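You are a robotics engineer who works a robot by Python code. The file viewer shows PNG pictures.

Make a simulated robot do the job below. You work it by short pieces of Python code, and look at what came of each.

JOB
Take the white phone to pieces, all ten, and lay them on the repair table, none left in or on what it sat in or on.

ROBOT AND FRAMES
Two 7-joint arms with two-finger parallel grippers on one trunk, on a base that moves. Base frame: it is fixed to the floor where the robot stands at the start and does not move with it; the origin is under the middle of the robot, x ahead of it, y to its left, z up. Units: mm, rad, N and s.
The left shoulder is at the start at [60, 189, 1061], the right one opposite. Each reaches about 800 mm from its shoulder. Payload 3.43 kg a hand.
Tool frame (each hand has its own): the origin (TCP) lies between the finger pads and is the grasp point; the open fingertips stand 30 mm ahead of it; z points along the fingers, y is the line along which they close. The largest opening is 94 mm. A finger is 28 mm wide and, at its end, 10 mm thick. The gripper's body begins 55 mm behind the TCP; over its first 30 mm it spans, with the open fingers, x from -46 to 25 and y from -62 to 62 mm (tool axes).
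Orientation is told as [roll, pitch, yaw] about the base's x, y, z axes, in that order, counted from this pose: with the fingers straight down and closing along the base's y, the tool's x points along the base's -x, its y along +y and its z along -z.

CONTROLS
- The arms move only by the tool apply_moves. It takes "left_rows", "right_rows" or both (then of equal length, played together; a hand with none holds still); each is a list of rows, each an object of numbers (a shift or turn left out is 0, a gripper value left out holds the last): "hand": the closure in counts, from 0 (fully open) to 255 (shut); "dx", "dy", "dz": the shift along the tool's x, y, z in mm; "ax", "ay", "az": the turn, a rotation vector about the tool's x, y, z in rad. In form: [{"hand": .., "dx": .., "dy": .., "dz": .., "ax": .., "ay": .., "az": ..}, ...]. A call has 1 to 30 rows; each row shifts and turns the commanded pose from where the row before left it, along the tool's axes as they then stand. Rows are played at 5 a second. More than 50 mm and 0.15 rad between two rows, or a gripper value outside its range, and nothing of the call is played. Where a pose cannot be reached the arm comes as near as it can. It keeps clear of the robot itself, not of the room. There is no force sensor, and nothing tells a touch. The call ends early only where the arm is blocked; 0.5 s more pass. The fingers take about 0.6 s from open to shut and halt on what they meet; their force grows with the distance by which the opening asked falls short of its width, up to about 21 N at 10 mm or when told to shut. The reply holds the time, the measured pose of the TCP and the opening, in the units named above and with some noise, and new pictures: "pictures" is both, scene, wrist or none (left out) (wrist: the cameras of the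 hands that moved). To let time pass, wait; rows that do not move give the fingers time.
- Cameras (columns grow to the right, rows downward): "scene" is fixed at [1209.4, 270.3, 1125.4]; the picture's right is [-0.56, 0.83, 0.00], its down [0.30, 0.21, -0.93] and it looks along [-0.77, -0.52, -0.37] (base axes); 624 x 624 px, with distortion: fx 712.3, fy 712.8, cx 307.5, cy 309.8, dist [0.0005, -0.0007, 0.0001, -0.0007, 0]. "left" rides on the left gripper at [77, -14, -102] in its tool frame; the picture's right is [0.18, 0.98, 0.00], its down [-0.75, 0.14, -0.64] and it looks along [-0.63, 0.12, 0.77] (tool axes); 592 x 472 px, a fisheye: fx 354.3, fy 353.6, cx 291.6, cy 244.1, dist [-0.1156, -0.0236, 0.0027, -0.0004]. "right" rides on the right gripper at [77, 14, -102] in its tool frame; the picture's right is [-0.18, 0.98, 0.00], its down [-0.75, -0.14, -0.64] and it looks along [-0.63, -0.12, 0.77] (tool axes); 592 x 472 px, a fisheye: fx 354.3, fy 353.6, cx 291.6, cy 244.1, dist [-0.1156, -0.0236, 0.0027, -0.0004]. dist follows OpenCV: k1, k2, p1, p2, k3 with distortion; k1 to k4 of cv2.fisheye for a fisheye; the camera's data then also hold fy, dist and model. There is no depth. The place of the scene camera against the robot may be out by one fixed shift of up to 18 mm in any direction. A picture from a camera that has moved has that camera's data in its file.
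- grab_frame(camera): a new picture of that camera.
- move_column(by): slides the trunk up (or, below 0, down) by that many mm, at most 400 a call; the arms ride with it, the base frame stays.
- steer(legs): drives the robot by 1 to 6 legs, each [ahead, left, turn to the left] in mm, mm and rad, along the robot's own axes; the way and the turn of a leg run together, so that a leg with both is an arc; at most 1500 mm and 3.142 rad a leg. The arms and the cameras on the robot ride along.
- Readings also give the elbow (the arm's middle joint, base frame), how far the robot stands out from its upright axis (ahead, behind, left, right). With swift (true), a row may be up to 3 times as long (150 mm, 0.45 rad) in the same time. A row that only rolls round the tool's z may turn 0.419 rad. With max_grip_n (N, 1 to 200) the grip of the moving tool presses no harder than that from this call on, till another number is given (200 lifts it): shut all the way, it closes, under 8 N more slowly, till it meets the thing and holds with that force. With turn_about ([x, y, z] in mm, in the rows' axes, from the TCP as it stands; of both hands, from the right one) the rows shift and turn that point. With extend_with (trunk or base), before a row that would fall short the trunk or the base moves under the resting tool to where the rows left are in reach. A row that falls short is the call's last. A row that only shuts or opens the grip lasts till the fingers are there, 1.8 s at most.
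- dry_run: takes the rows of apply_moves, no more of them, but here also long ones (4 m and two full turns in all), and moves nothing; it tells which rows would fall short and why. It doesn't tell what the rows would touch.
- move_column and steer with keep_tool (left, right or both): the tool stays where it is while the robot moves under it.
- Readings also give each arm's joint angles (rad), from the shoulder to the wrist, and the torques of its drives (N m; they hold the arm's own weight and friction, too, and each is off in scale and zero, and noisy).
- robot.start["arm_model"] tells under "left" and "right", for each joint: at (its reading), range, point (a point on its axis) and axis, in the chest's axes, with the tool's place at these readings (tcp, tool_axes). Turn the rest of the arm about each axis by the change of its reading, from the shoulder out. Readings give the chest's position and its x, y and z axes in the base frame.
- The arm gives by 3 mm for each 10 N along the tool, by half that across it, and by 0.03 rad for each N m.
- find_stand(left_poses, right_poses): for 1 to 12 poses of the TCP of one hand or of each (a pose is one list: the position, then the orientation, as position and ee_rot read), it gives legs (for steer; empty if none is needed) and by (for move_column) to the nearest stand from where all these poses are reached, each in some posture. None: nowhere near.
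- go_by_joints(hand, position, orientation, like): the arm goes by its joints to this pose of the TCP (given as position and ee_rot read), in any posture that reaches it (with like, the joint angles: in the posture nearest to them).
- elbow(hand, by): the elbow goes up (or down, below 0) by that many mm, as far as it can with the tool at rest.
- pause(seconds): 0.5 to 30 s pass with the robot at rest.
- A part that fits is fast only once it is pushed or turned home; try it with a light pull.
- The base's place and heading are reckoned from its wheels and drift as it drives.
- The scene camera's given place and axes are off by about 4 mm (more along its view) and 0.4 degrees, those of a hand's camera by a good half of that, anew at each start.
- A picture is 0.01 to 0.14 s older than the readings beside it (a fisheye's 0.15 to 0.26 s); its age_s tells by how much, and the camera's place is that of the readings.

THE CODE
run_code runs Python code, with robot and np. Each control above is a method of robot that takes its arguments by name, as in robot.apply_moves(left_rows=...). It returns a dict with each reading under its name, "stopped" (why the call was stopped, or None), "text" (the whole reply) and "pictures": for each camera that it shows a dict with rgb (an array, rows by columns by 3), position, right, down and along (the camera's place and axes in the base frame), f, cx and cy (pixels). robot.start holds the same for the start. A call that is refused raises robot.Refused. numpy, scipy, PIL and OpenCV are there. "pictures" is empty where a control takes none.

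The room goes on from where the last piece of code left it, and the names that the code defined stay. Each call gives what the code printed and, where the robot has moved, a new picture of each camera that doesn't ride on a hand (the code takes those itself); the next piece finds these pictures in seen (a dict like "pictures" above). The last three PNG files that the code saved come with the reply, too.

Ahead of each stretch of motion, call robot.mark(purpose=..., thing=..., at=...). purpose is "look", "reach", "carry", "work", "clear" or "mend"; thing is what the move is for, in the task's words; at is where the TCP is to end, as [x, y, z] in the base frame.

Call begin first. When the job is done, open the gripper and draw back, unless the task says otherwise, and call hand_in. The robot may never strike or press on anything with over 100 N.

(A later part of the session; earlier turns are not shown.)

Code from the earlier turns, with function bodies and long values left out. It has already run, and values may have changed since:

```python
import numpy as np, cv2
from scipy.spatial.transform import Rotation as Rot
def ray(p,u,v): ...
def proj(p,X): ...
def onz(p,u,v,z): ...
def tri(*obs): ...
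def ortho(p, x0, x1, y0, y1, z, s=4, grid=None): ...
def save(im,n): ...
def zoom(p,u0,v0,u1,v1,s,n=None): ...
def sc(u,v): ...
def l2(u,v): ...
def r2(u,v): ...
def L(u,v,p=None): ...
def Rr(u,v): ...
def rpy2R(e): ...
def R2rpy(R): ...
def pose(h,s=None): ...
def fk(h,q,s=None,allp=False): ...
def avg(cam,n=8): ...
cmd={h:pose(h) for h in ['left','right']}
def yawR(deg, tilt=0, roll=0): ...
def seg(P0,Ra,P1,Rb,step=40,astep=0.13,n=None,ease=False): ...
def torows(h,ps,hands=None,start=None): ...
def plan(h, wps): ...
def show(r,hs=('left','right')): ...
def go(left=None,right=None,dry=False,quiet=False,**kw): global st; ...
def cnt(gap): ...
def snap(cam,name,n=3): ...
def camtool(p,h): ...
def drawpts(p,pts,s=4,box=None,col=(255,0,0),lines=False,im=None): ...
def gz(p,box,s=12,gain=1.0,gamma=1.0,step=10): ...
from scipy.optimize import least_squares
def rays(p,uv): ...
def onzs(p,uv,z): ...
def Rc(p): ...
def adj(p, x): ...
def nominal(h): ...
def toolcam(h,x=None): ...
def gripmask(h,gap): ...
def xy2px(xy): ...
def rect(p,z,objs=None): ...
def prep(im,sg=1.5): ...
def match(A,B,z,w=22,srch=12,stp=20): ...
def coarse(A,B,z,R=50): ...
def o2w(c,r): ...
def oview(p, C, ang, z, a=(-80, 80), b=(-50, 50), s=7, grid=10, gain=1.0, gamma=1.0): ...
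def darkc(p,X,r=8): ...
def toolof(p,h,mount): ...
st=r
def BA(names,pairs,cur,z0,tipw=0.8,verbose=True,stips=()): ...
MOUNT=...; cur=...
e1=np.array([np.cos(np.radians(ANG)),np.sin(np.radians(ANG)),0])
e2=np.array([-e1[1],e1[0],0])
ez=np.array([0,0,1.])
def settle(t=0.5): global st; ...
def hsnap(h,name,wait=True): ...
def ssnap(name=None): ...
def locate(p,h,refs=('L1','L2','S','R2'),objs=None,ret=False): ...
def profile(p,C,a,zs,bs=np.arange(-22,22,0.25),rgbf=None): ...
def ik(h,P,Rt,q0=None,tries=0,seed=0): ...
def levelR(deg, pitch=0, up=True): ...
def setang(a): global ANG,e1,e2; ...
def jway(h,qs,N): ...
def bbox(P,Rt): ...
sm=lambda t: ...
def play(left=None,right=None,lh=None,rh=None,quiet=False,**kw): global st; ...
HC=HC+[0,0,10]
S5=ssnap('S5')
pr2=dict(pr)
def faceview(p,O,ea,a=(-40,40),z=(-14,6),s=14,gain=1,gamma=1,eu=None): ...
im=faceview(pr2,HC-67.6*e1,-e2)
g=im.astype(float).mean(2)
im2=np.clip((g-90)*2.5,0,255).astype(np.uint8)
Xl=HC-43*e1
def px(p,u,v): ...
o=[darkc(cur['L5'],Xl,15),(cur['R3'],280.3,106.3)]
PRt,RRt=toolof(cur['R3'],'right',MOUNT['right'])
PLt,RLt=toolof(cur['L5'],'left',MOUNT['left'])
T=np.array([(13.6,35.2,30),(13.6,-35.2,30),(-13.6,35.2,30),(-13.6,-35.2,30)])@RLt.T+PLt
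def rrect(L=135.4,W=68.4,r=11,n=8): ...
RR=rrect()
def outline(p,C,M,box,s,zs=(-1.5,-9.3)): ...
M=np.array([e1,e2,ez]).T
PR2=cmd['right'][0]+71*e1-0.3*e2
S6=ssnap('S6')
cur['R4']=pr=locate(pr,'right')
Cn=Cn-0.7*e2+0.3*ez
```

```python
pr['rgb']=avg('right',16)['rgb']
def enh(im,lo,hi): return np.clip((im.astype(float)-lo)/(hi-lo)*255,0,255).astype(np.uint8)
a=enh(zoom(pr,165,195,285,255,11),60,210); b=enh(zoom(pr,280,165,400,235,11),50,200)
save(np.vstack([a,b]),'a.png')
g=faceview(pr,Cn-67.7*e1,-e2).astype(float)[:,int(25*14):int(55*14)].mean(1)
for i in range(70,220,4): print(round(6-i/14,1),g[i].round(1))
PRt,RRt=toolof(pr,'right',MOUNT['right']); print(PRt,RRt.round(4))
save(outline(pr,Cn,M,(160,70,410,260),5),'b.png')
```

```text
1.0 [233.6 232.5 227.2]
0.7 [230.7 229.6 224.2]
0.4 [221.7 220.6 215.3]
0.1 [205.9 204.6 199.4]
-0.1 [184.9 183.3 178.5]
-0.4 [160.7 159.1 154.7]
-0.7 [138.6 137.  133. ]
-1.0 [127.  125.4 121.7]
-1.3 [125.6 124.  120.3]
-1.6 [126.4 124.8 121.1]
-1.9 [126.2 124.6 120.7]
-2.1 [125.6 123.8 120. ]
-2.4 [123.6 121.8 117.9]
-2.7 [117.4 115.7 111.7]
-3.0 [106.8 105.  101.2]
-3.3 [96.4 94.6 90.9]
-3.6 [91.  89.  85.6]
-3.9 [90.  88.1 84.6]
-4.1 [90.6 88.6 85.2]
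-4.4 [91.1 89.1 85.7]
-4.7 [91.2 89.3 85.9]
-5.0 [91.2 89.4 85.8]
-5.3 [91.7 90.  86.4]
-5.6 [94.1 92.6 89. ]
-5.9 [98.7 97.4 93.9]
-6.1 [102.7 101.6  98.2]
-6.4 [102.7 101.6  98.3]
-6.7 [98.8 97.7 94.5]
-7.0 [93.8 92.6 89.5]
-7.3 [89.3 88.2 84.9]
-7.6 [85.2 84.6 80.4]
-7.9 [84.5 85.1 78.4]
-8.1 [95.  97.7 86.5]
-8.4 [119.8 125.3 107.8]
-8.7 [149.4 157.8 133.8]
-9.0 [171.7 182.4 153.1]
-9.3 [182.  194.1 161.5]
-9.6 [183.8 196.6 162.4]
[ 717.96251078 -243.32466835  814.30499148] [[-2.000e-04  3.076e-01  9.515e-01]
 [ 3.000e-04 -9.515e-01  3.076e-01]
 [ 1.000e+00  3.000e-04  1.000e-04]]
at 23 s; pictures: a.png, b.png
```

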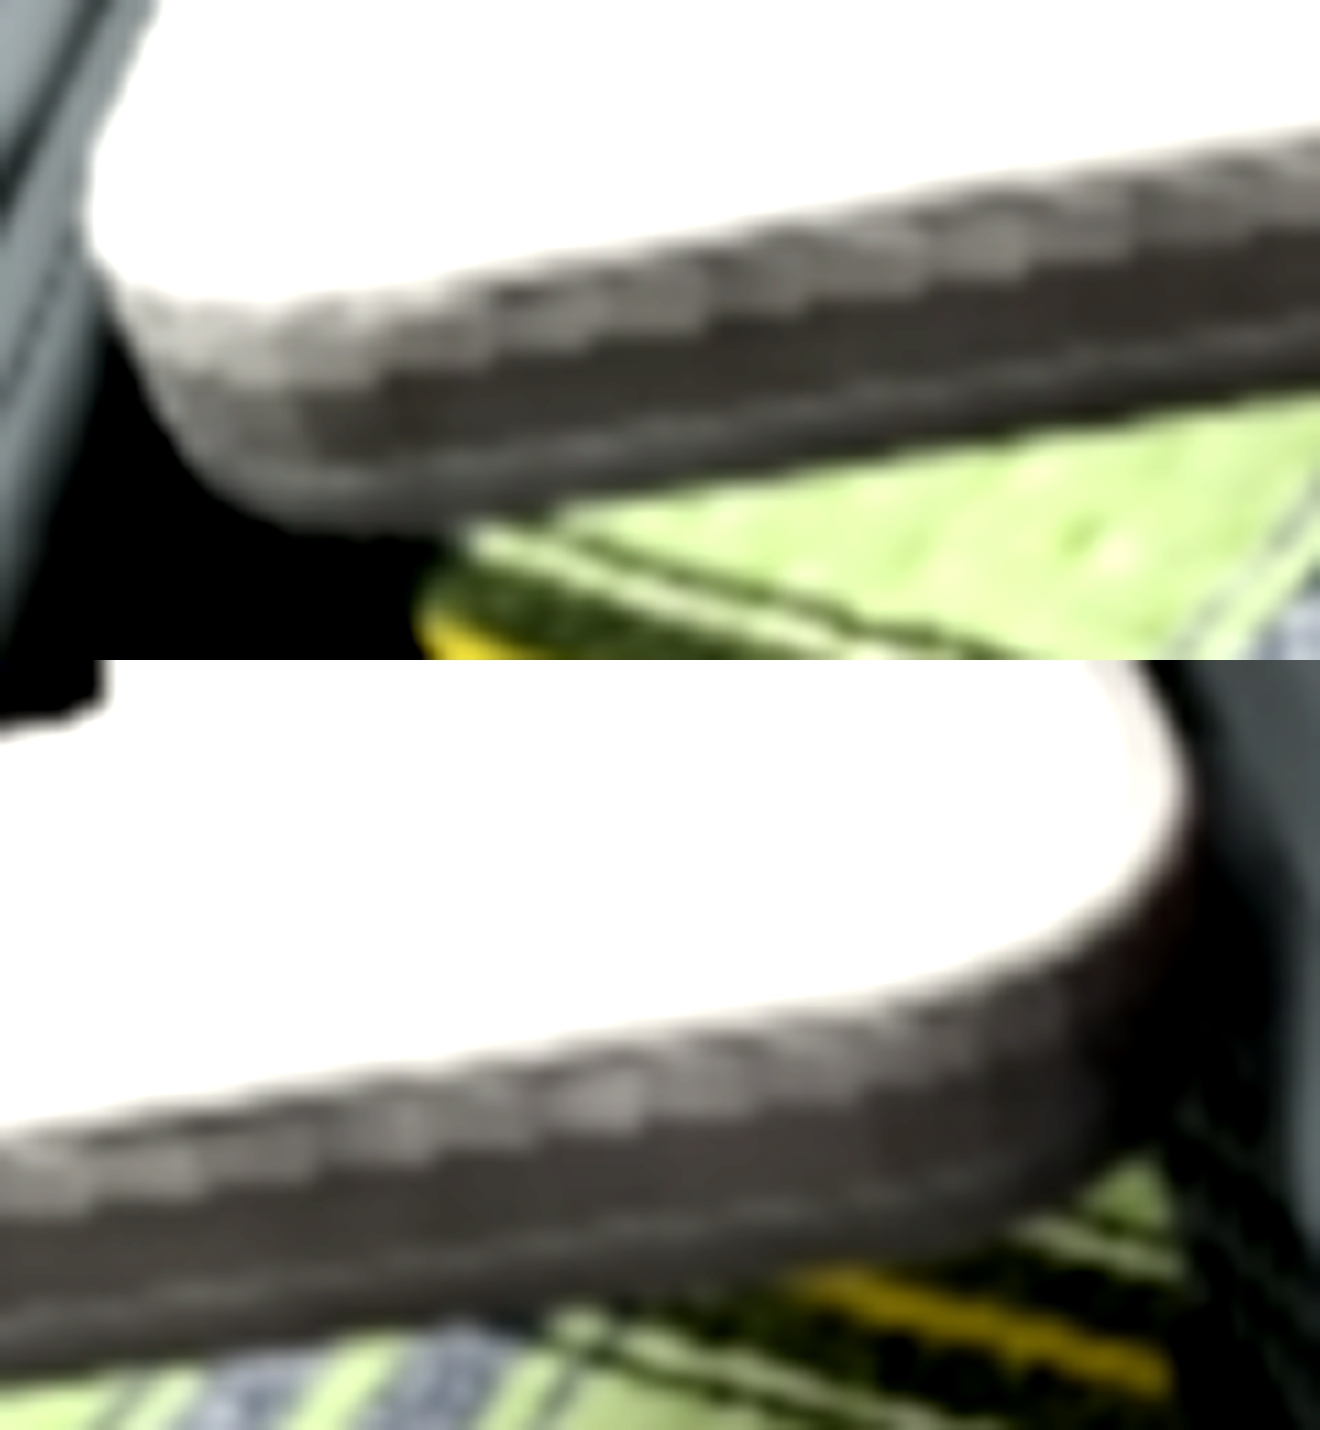

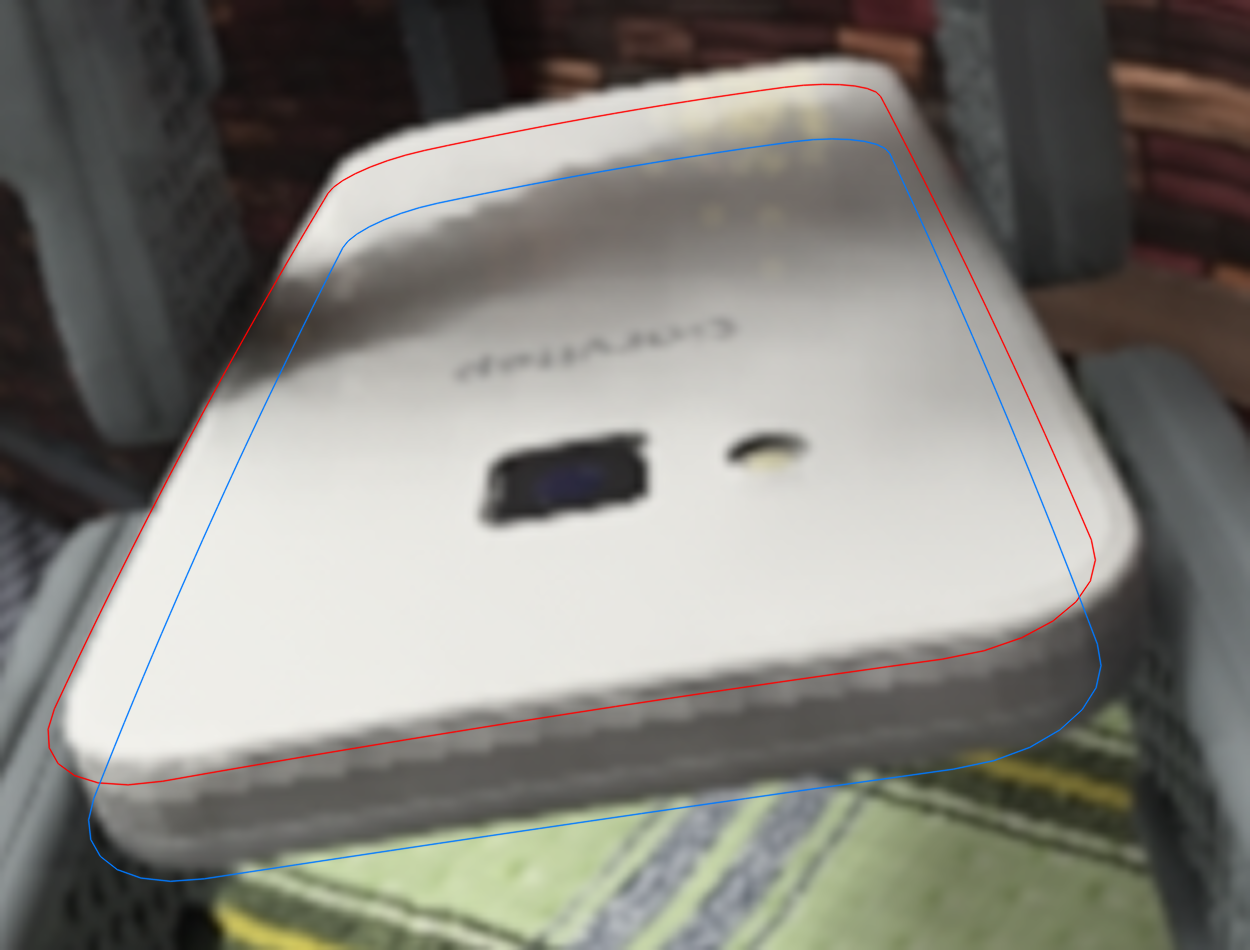

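```python
names=['L1','L2','R1','R2','S','L3c','R3','L5']; 
pairs=[('L2','L1'),('L1','R1'),('L1','R2'),('L2','R2'),('L1','S'),('L2','S'),('R1','S'),('R2','S'),('L3c','L2'),('L3c','L1'),('L3c','S'),('R3','L1'),('R3','L2'),('R3','S'),('L5','L1'),('L5','S'),('L5','L2')]
save(np.hstack([gz(S5,(215,320,255,370),14,1.2,0.8,5),gz(S6,(180,350,220,400),14,1.2,0.8,5)]),'a.png')
save(np.hstack([gz(S5,(130,310,170,360),14,1.2,0.8,5),gz(S5,(160,340,200,390),14,1.2,0.8,5)]),'b.png')
```

```text
at 23 s; pictures: a.png, b.png
```

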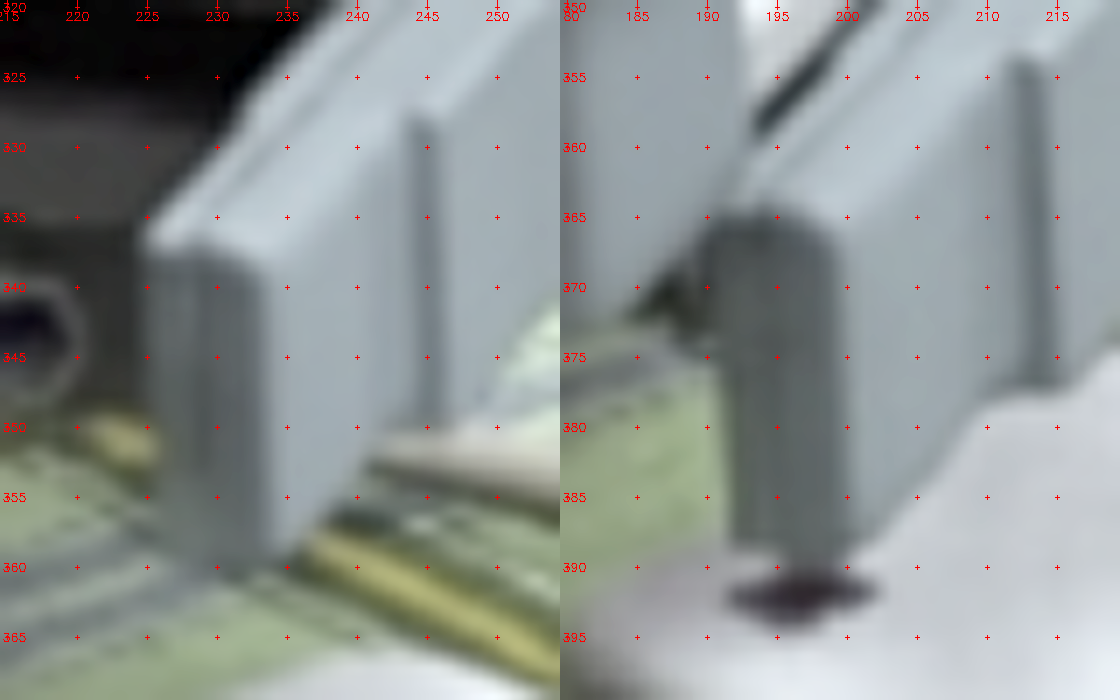

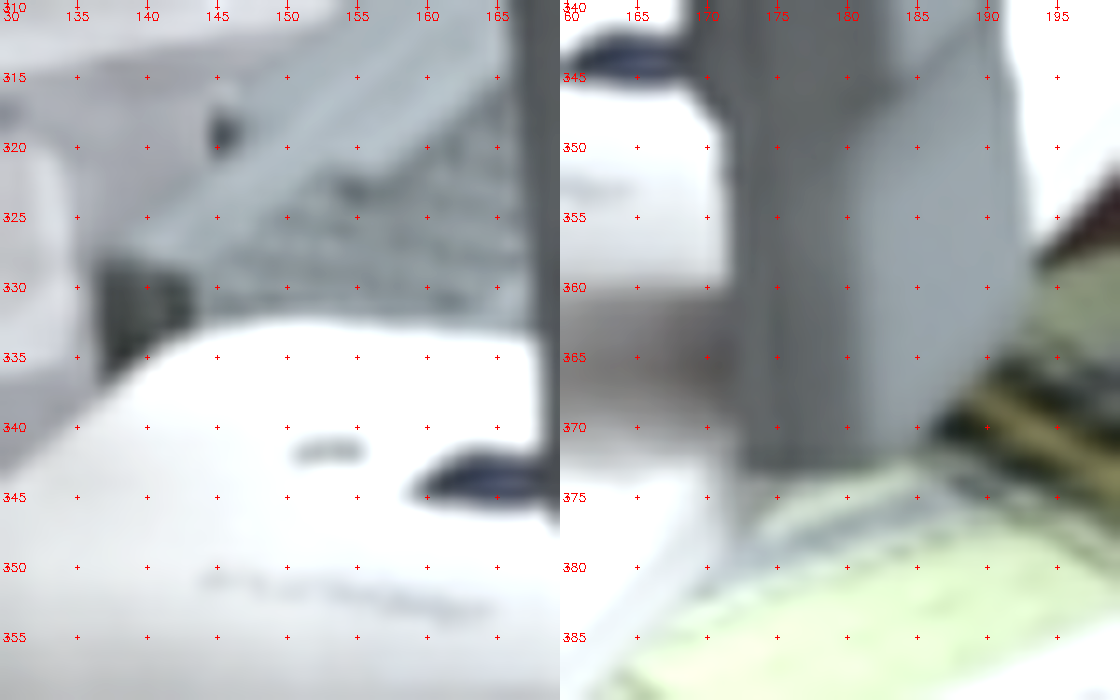

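```python
Xlens=tri(*o)[0]
def camof(P,Rt,h,base):
    tc=toolcam(h,MOUNT[h]); q=dict(base); q['position']=P+Rt@tc['position']; q['right'],q['down'],q['along']=(Rt@Rc(tc)).T; return q
ul=darkc(pr,Xlens+[0,-1.5,0],22)[1:]; print(ul)
Tn=np.array([(13.5,-38.95,30),(-13.5,-38.95,30)])
def f(x):
    P=PRt+x[:3]; Rt=Rot.from_rotvec(x[3:]).as_matrix()@RRt; c=camof(P,Rt,'right',pr)
    return np.r_[(proj(c,Xlens)-ul)/0.7,(proj(S6,Tn@Rt.T+P)-[(190.3,365.7),(191.7,388.9)]).ravel()/0.3,x[:3]/1.5,x[3:]/0.003]
s=least_squares(f,np.zeros(6),x_scale=[1,1,1,.003,.003,.003]); print(s.x.round(4),s.fun.round(1))
P4=PRt+s.x[:3]; R4=Rot.from_rotvec(s.x[3:]).as_matrix()@RRt; pr=camof(P4,R4,'right',pr)
print(P4,M.T@(P4-Cn),Cn)
save(outline(pr,Cn,M,(160,70,410,260),5,zs=(-2.5,-8.5,-6.3)),'b.png')
save(faceview(pr,Cn-67.7*e1,-e2),'a.png')
save(outline(S6,Cn,M,(70,310,230,415),8,zs=(-2.5,-8.5,-6.3)),'c.png')
```

```text
(np.float64(273.2162350086873), np.float64(165.24608736489768))
[ 6.7130e-01  2.5382e+00 -2.0993e+00 -1.4000e-03  6.0000e-04 -3.0000e-04] [-0.4 -0.  -0.2 -2.3  0.4  1.9  0.4  1.7 -1.4 -0.5  0.2 -0.1]
[ 718.63376745 -240.78643348  812.20564168] [-4.83346090e+01  2.92211017e-02 -2.16943583e+01] [ 764.6117421 -225.8780088  833.9      ]
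at 23 s; pictures: b.png, a.png, c.png
```

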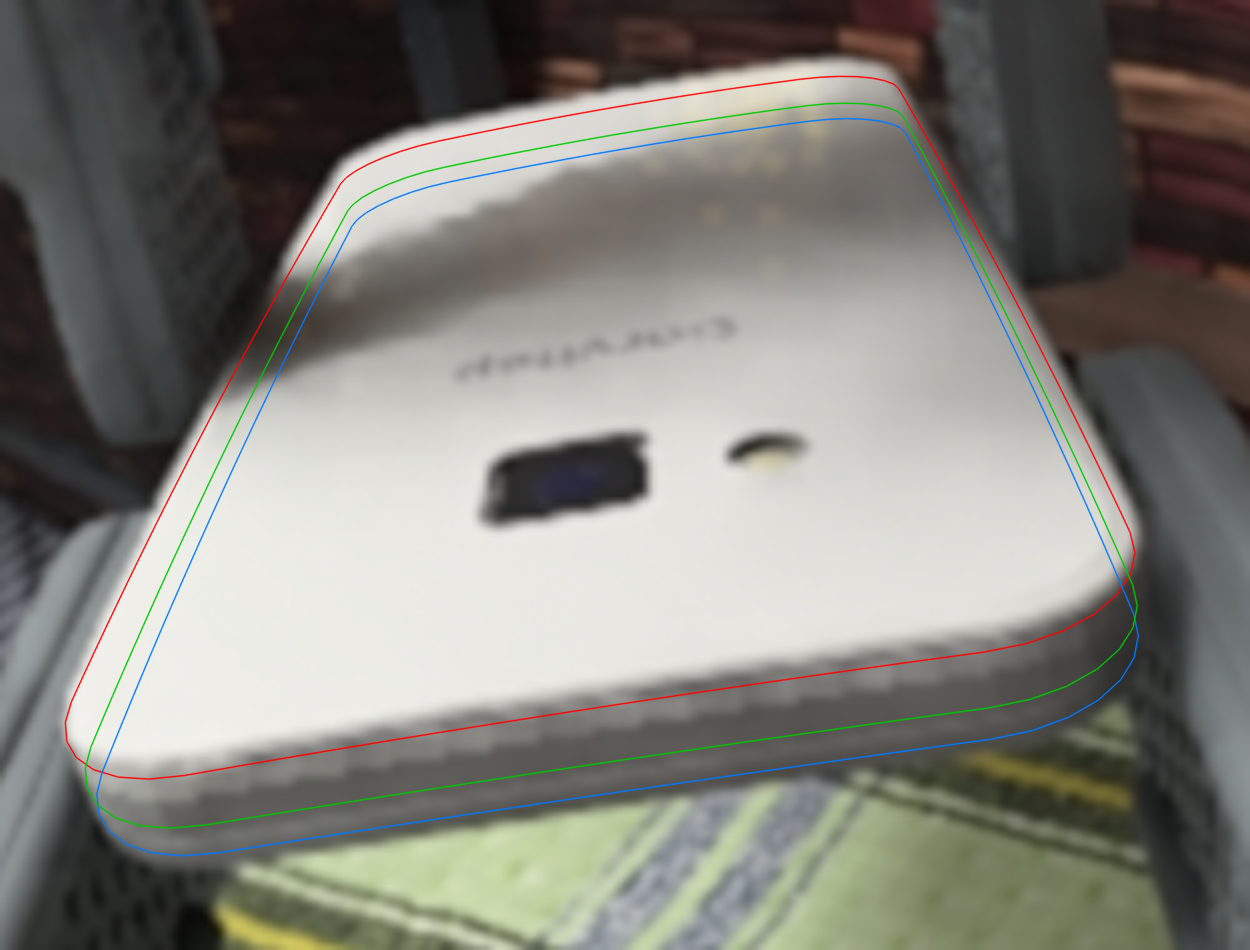

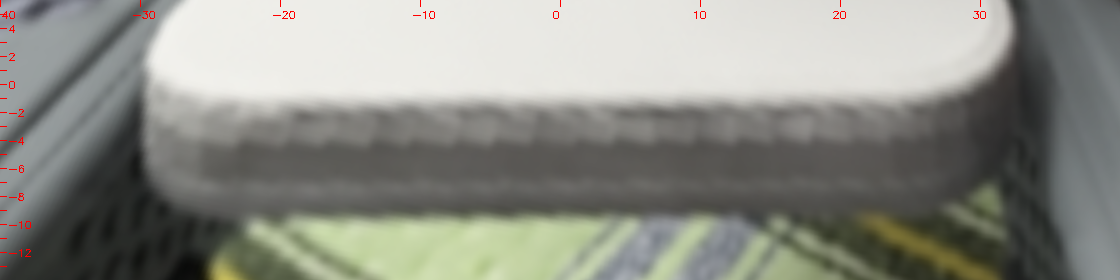

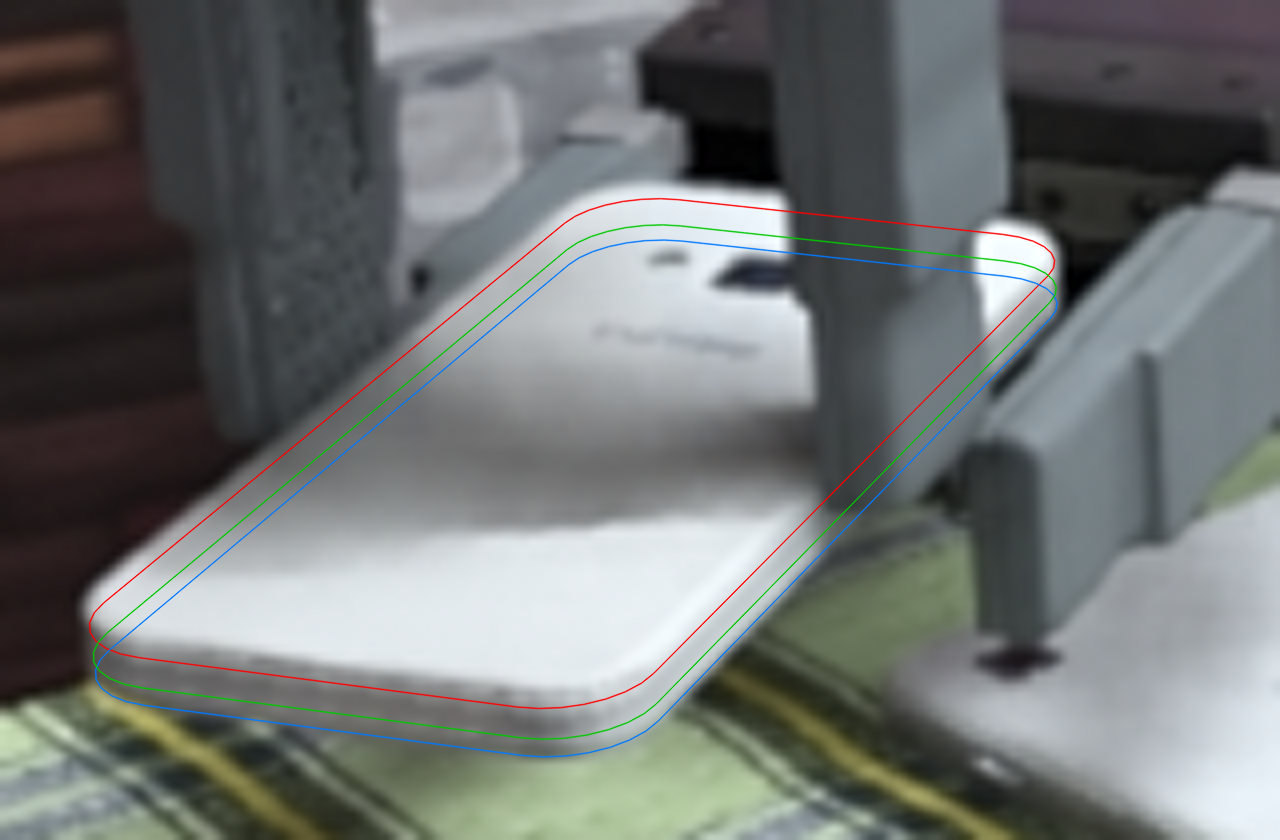

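```python
PR3=cmd['right'][0]+0.7*ez
robot.mark(purpose='reach',thing='body of the white phone',at=PR3.tolist())
go(right=[dict(P=PR3,n=1),dict(n=1),dict(hand=255,n=1)],max_grip_n=18)
settle(); show(st)
pr5=hsnap('right','R5',False); S7=ssnap('S7')
save(outline(pr5,Cn,M,(160,70,410,260),5,zs=(-30,)),'b.png')
save(gz(S7,(70,310,270,415),6,1.0,1.0),'c.png')
print(darkc(pr5,Xlens,22)[1:])
```

```text
t 24.5 stopped None {"right joints allow a turn about the tool's z of": [5.76, -0.524]}
right [ 719.8 -241.2  815. ] [-1.805, 1.568, 1.648] gap 69.1 err [ 1.3 -0.8 -0.7] [-0.003  0.001  0.003] q [0.031, 1.204, 0.724, 0.681, -1.754, -1.677, -2.62] tq [-0.4, -10.17, -6.49, -3.15, 0.46, -1.82, 0.06]
t 25.0 stopped None {}
left [ 764.4 -225.8  862. ] [-0.004, 0.001, -2.828] gap 68.7 err [-0.6 -0.8  0.7] [0.004 0.001 0.001] q [-0.339, 0.564, 0.408, 1.499, -0.002, 0.674, -1.049] tq [0.62, -14.01, -10.59, -4.44, 0.04, -0.48, 0.11]
right [ 719.8 -241.2  815. ] [-1.835, 1.568, 1.618] gap 69.0 err [ 1.3 -0.8 -0.7] [-0.003  0.001  0.003] q [0.031, 1.204, 0.724, 0.681, -1.754, -1.677, -2.62] tq [-0.4, -10.28, -6.35, -3.02, 0.42, -1.8, 0.05]
(np.float64(270.8207221631305), np.float64(160.38896489951296))
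at 25 s; pictures: scene, b.png, c.png
```

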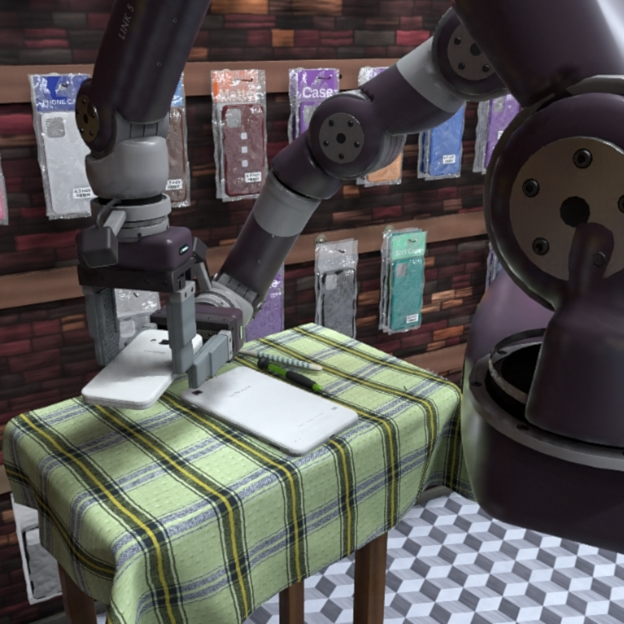

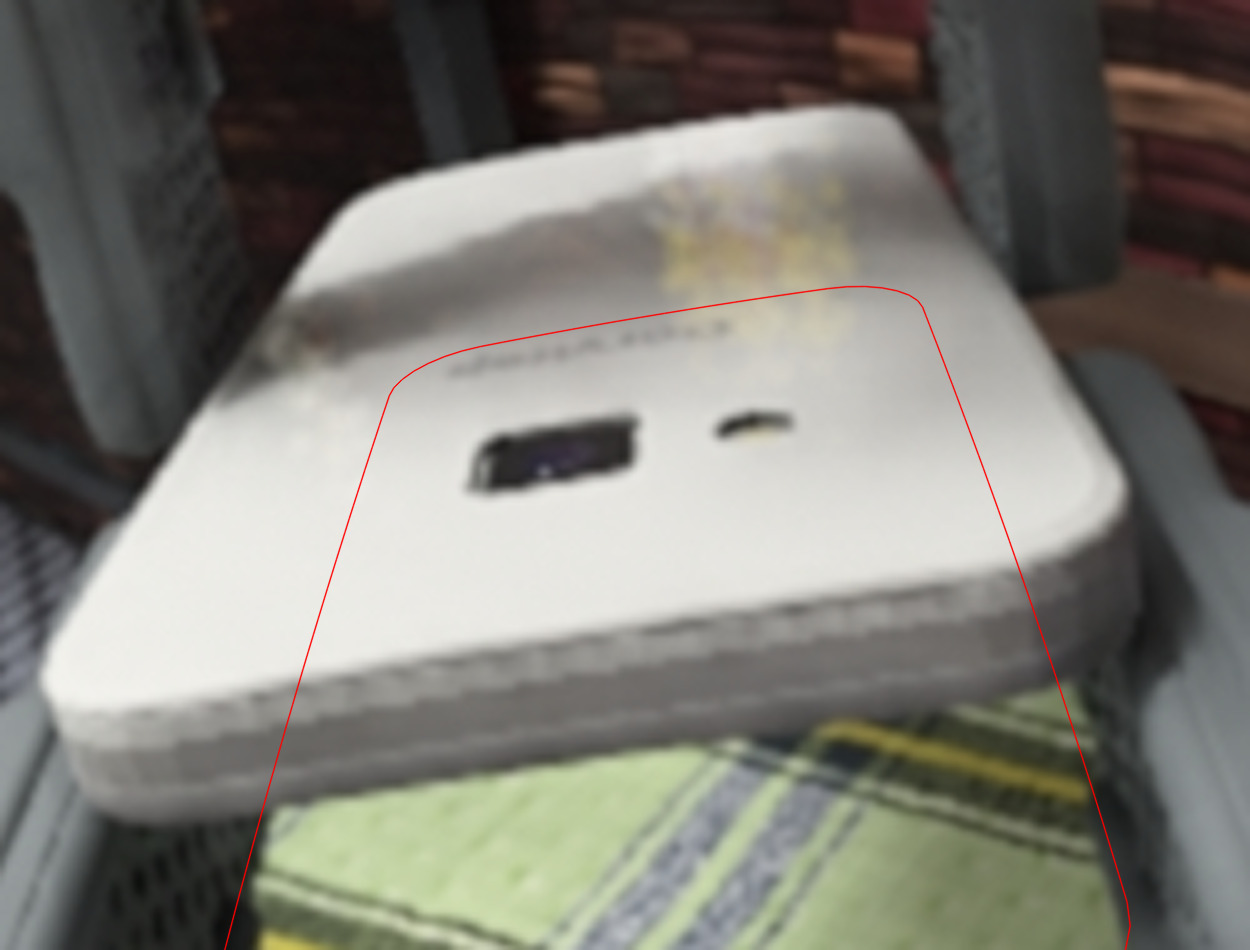

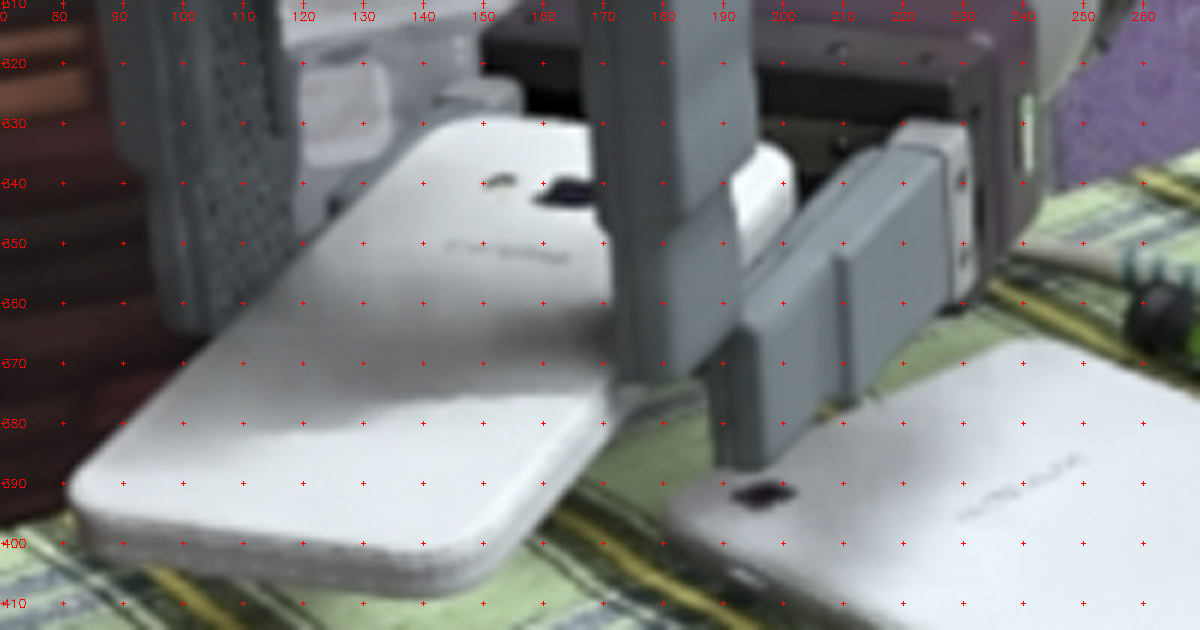

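```python
pl6=hsnap('left','L6',False); cur['L6']=pl6=locate(pl6,'left')
pr5['rgb']=avg('right',8)['rgb']
zoom(pl6,0,0,592,472,2,'left.png')
# right pose from the unmoved background: image shift against the previous picture
def flow(a,b,pts):
    ga=cv2.cvtColor(a['rgb'],cv2.COLOR_RGB2GRAY); gb=cv2.cvtColor(b['rgb'],cv2.COLOR_RGB2GRAY)
    p0=np.array(pts,np.float32).reshape(-1,1,2); p1,s_,e=cv2.calcOpticalFlowPyrLK(ga,gb,p0,None,winSize=(21,21),maxLevel=2); return p1.reshape(-1,2)
pts=[(285,255),(235,265),(330,262),(440,50),(290,40),(65,108),(470,162),(182,150),(378,118)]
print(flow(pr,pr5,pts)-pts)
pts=[(193,372),(213,355),(226,335),(175,370),(100,360)]
print(flow(S6,S7,pts)-pts)
save(np.hstack([gz(S6,(165,335,215,395),12,1.1,0.8,5),gz(S7,(165,335,215,395),12,1.1,0.8,5)]),'a.png')
zoom(pr5,0,0,592,472,2,'right.png');
```

```text
located 67 res 0.09 corr [-1.2 -0.1  1.1] TCP [ 764.65 -225.72  861.29] -cmd [-0.35 -0.72 -0.01] [ 0.0008 -0.0021 -0.0002]
[[-12.92324829  -3.43280029]
 [ -0.33781433   1.08831787]
 [ -0.71621704   1.23278809]
 [ -0.49679565   0.41600037]
 [ -0.50326538   0.52050781]
 [ -0.42933655   1.05756378]
 [ -0.38607788   0.26330566]
 [ -4.74371338  85.02345276]
 [ -0.88388062   1.43128967]]
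[[-2.3210144   0.64733887]
 [-1.31932068 -3.27963257]
 [-2.82189941 -1.1590271 ]
 [-0.02183533  0.7918396 ]
 [ 0.9923172   1.56497192]]
at 25 s; pictures: left.png, a.png, right.png
```

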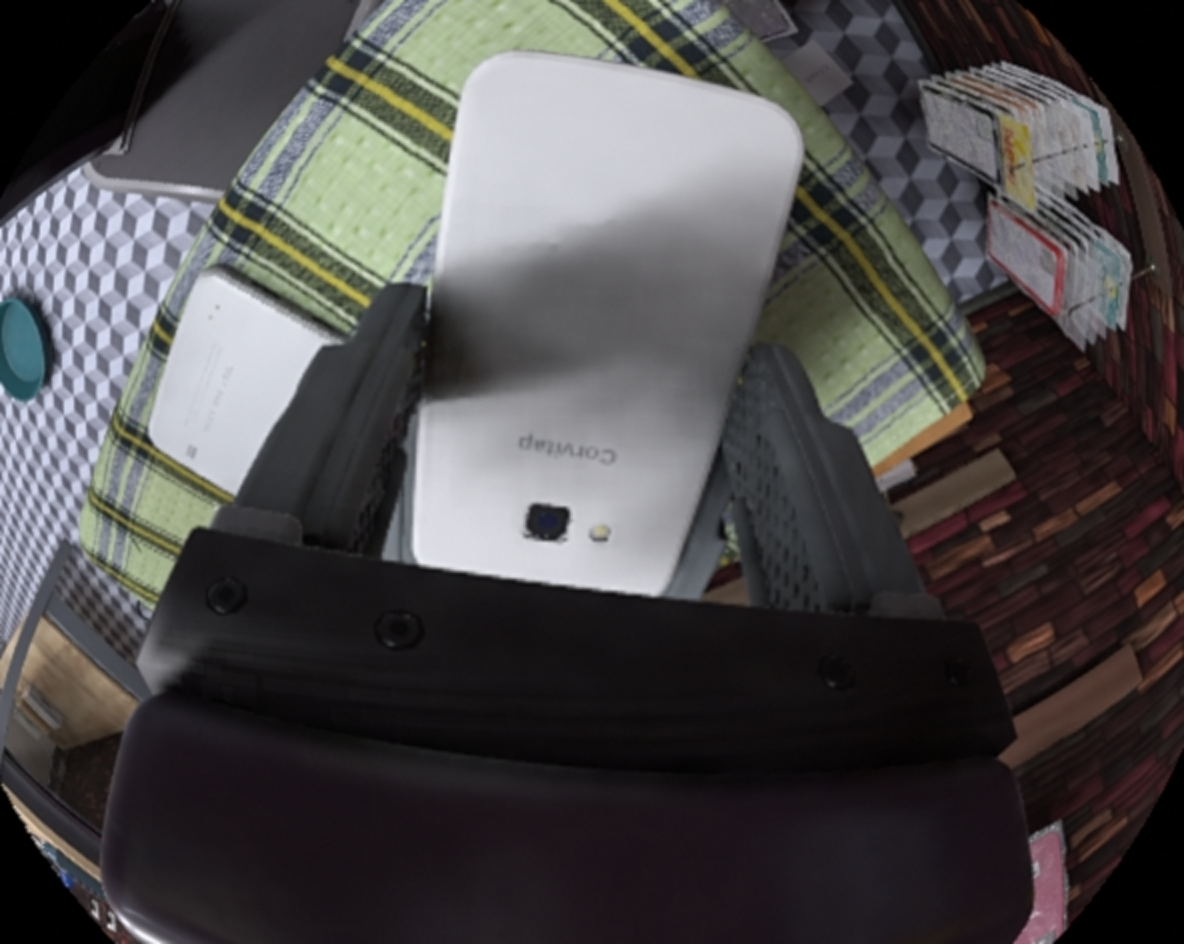

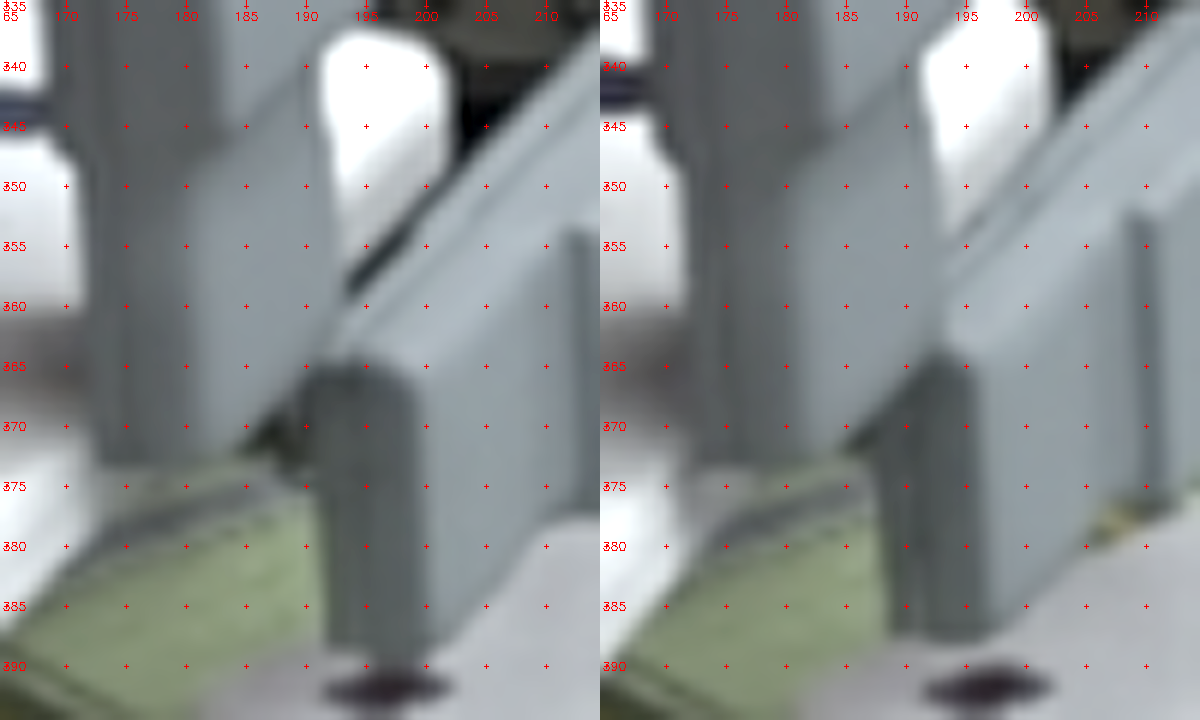

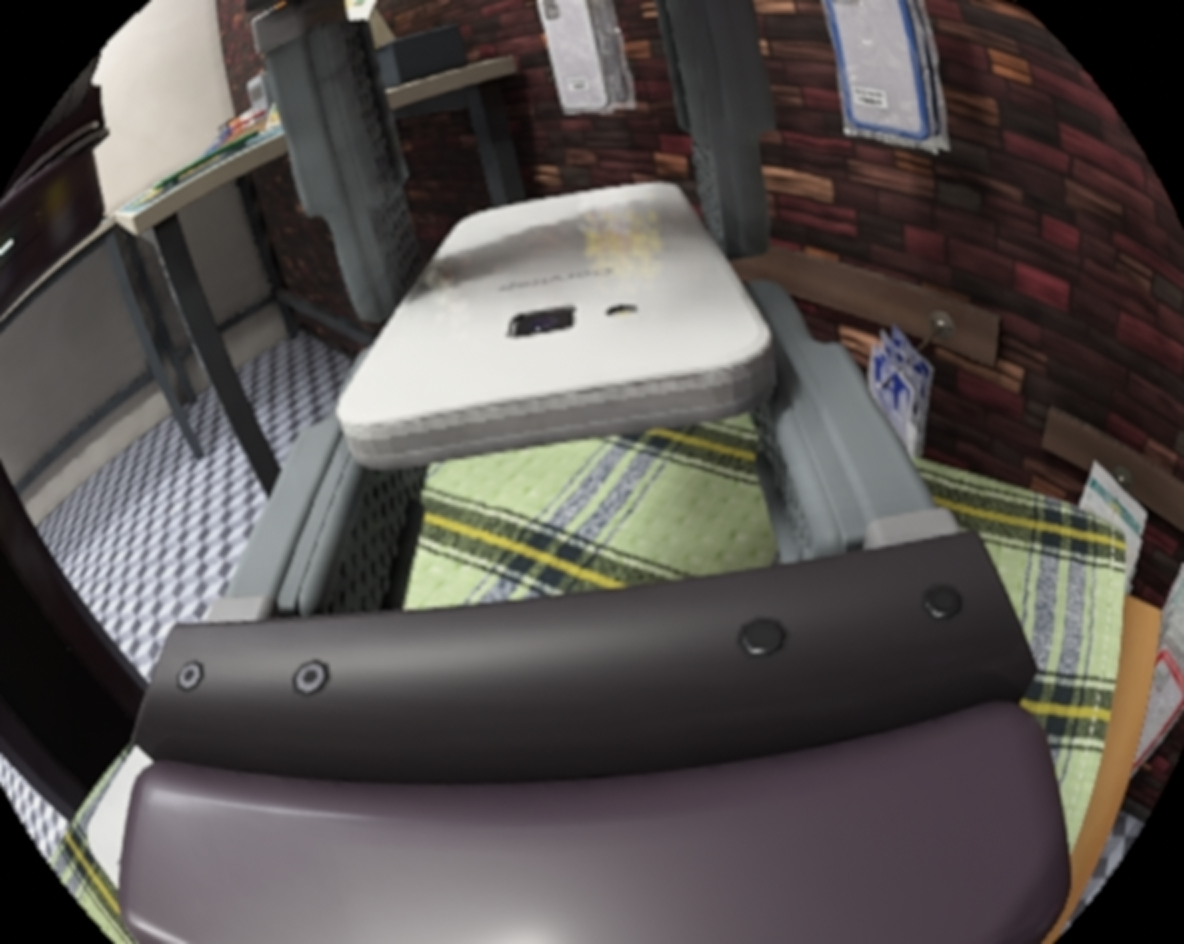

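```python
PR4=cmd['right'][0]+4.0*ez-1.0*e1
robot.mark(purpose='mend',thing='white phone',at=PR4.tolist())
go(right=[dict(hand=cnt(77),n=1),dict(n=1),dict(P=PR4,n=1)])
settle(); show(st)
pr6=hsnap('right','R6',False); S8=ssnap('S8')
zoom(pr6,120,60,460,280,4,'b.png')
save(gz(S8,(70,310,270,415),6,1.0,1.0),'c.png')
```

```text
t 26.2 stopped None {"right joints allow a turn about the tool's z of": [5.76, -0.524]}
right [ 719.3 -241.7  819.2] [-1.756, 1.567, 1.697] gap 77.0 err [ 1.8 -1.  -0.5] [-0.003  0.001  0.004] q [0.033, 1.185, 0.733, 0.691, -1.754, -1.677, -2.62] tq [0.02, -10.07, -7.1, -3.45, 0.64, -1.53, 0.07]
t 26.7 stopped None {}
left [ 764.3 -226.2  861.9] [0.002, 0.002, -2.826] gap 68.7 err [-0.7 -1.2  0.6] [-0.002  0.002 -0.001] q [-0.339, 0.562, 0.408, 1.499, -0.002, 0.668, -1.047] tq [0.41, -13.87, -9.77, -3.66, 0.04, -0.03, 0.07]
right [ 719.3 -241.7  819. ] [-1.912, 1.567, 1.541] gap 77.0 err [ 1.8 -1.  -0.7] [-0.003  0.001  0.004] q [0.033, 1.187, 0.733, 0.691, -1.754, -1.677, -2.62] tq [-0.14, -10.32, -6.86, -3.43, 0.71, -1.46, 0.03]
at 27 s; pictures: scene, b.png, c.png
```

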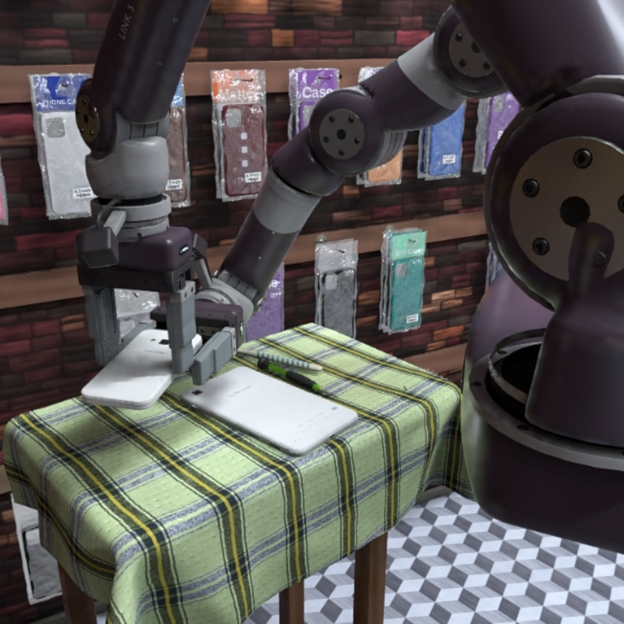

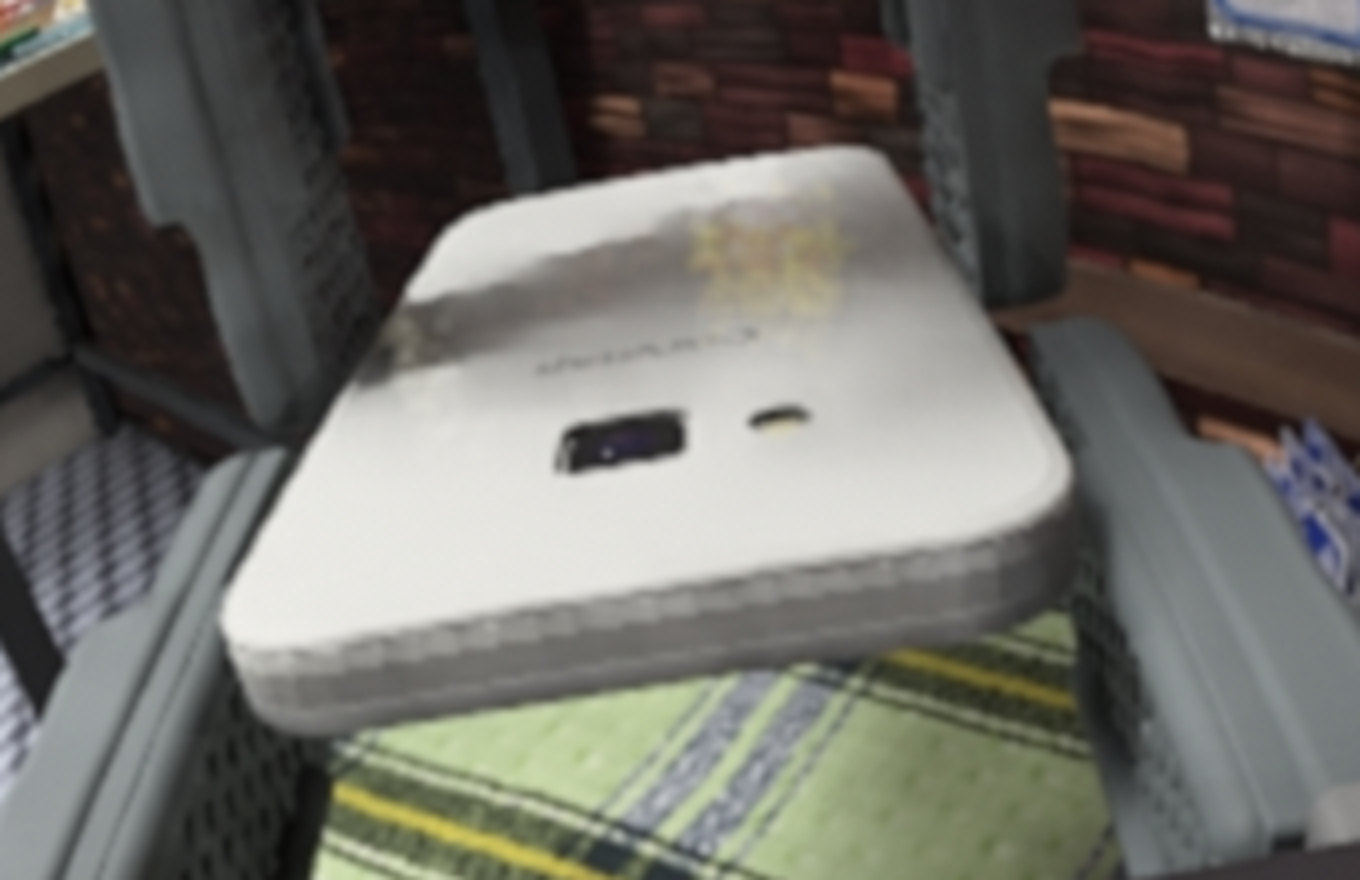

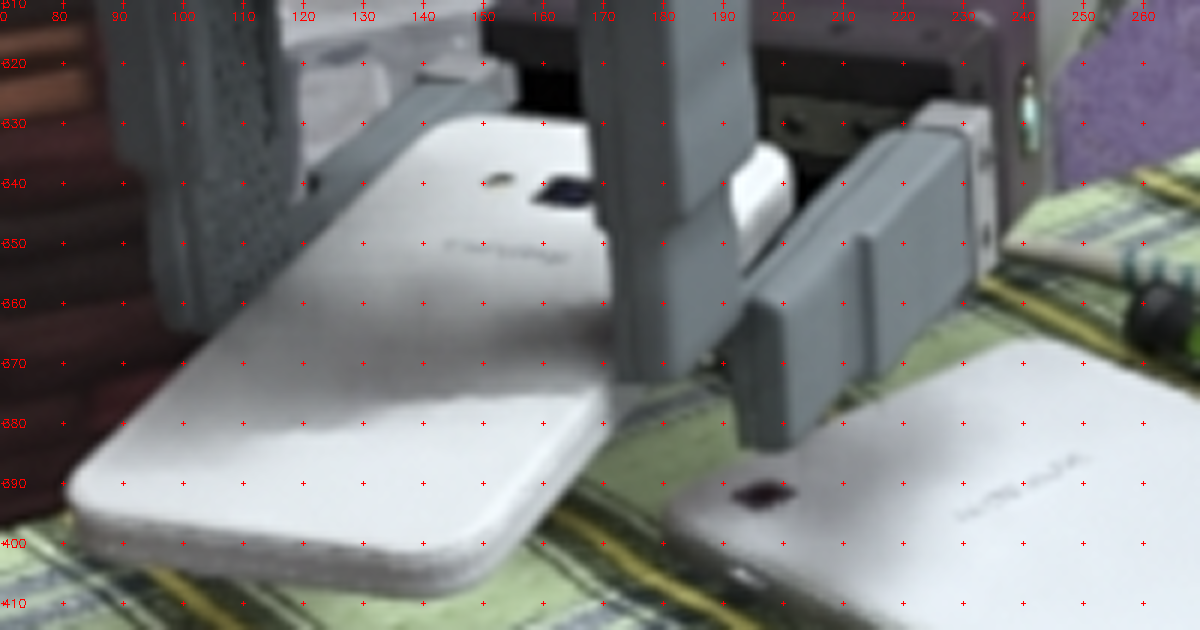

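```python
PR5=cmd['right'][0]+2.0*ez+0.5*e2
robot.mark(purpose='mend',thing='white phone',at=PR5.tolist())
go(right=[dict(P=PR5,n=1),dict(hand=255,n=1)],max_grip_n=10)
settle(); show(st)
pr7=hsnap('right','R7',False); S9=ssnap('S9')
zoom(pr7,120,60,460,280,4,'b.png')
save(gz(S9,(70,310,270,415),6,1.0,1.0),'c.png')
```

```text
t 27.9 stopped None {"right joints allow a turn about the tool's z of": [5.76, -0.524]}
right [ 717.8 -240.6  822.1] [-0.919, 1.564, 2.534] gap 73.0 err [ 0.4 -0.3  0.4] [-0.003 -0.004  0.005] q [0.031, 1.173, 0.737, 0.698, -1.756, -1.674, -2.616] tq [-0.58, -9.99, -6.35, -2.77, 0.23, -1.49, 0.0]
t 28.4 stopped None {}
left [ 764.4 -226.   861.9] [0.002, 0.002, -2.826] gap 68.7 err [-0.6 -1.   0.6] [-0.002  0.002 -0.001] q [-0.339, 0.562, 0.41, 1.501, -0.003, 0.668, -1.045] tq [0.0, -14.33, -10.39, -4.28, 0.04, -0.31, 0.13]
right [ 717.9 -240.6  821.9] [-0.911, 1.565, 2.543] gap 73.0 err [ 0.5 -0.3  0.2] [-0.002 -0.004  0.005] q [0.031, 1.175, 0.737, 0.698, -1.756, -1.674, -2.615] tq [-0.48, -10.41, -6.56, -2.99, 0.39, -1.67, -0.03]
at 28 s; pictures: scene, b.png, c.png
```

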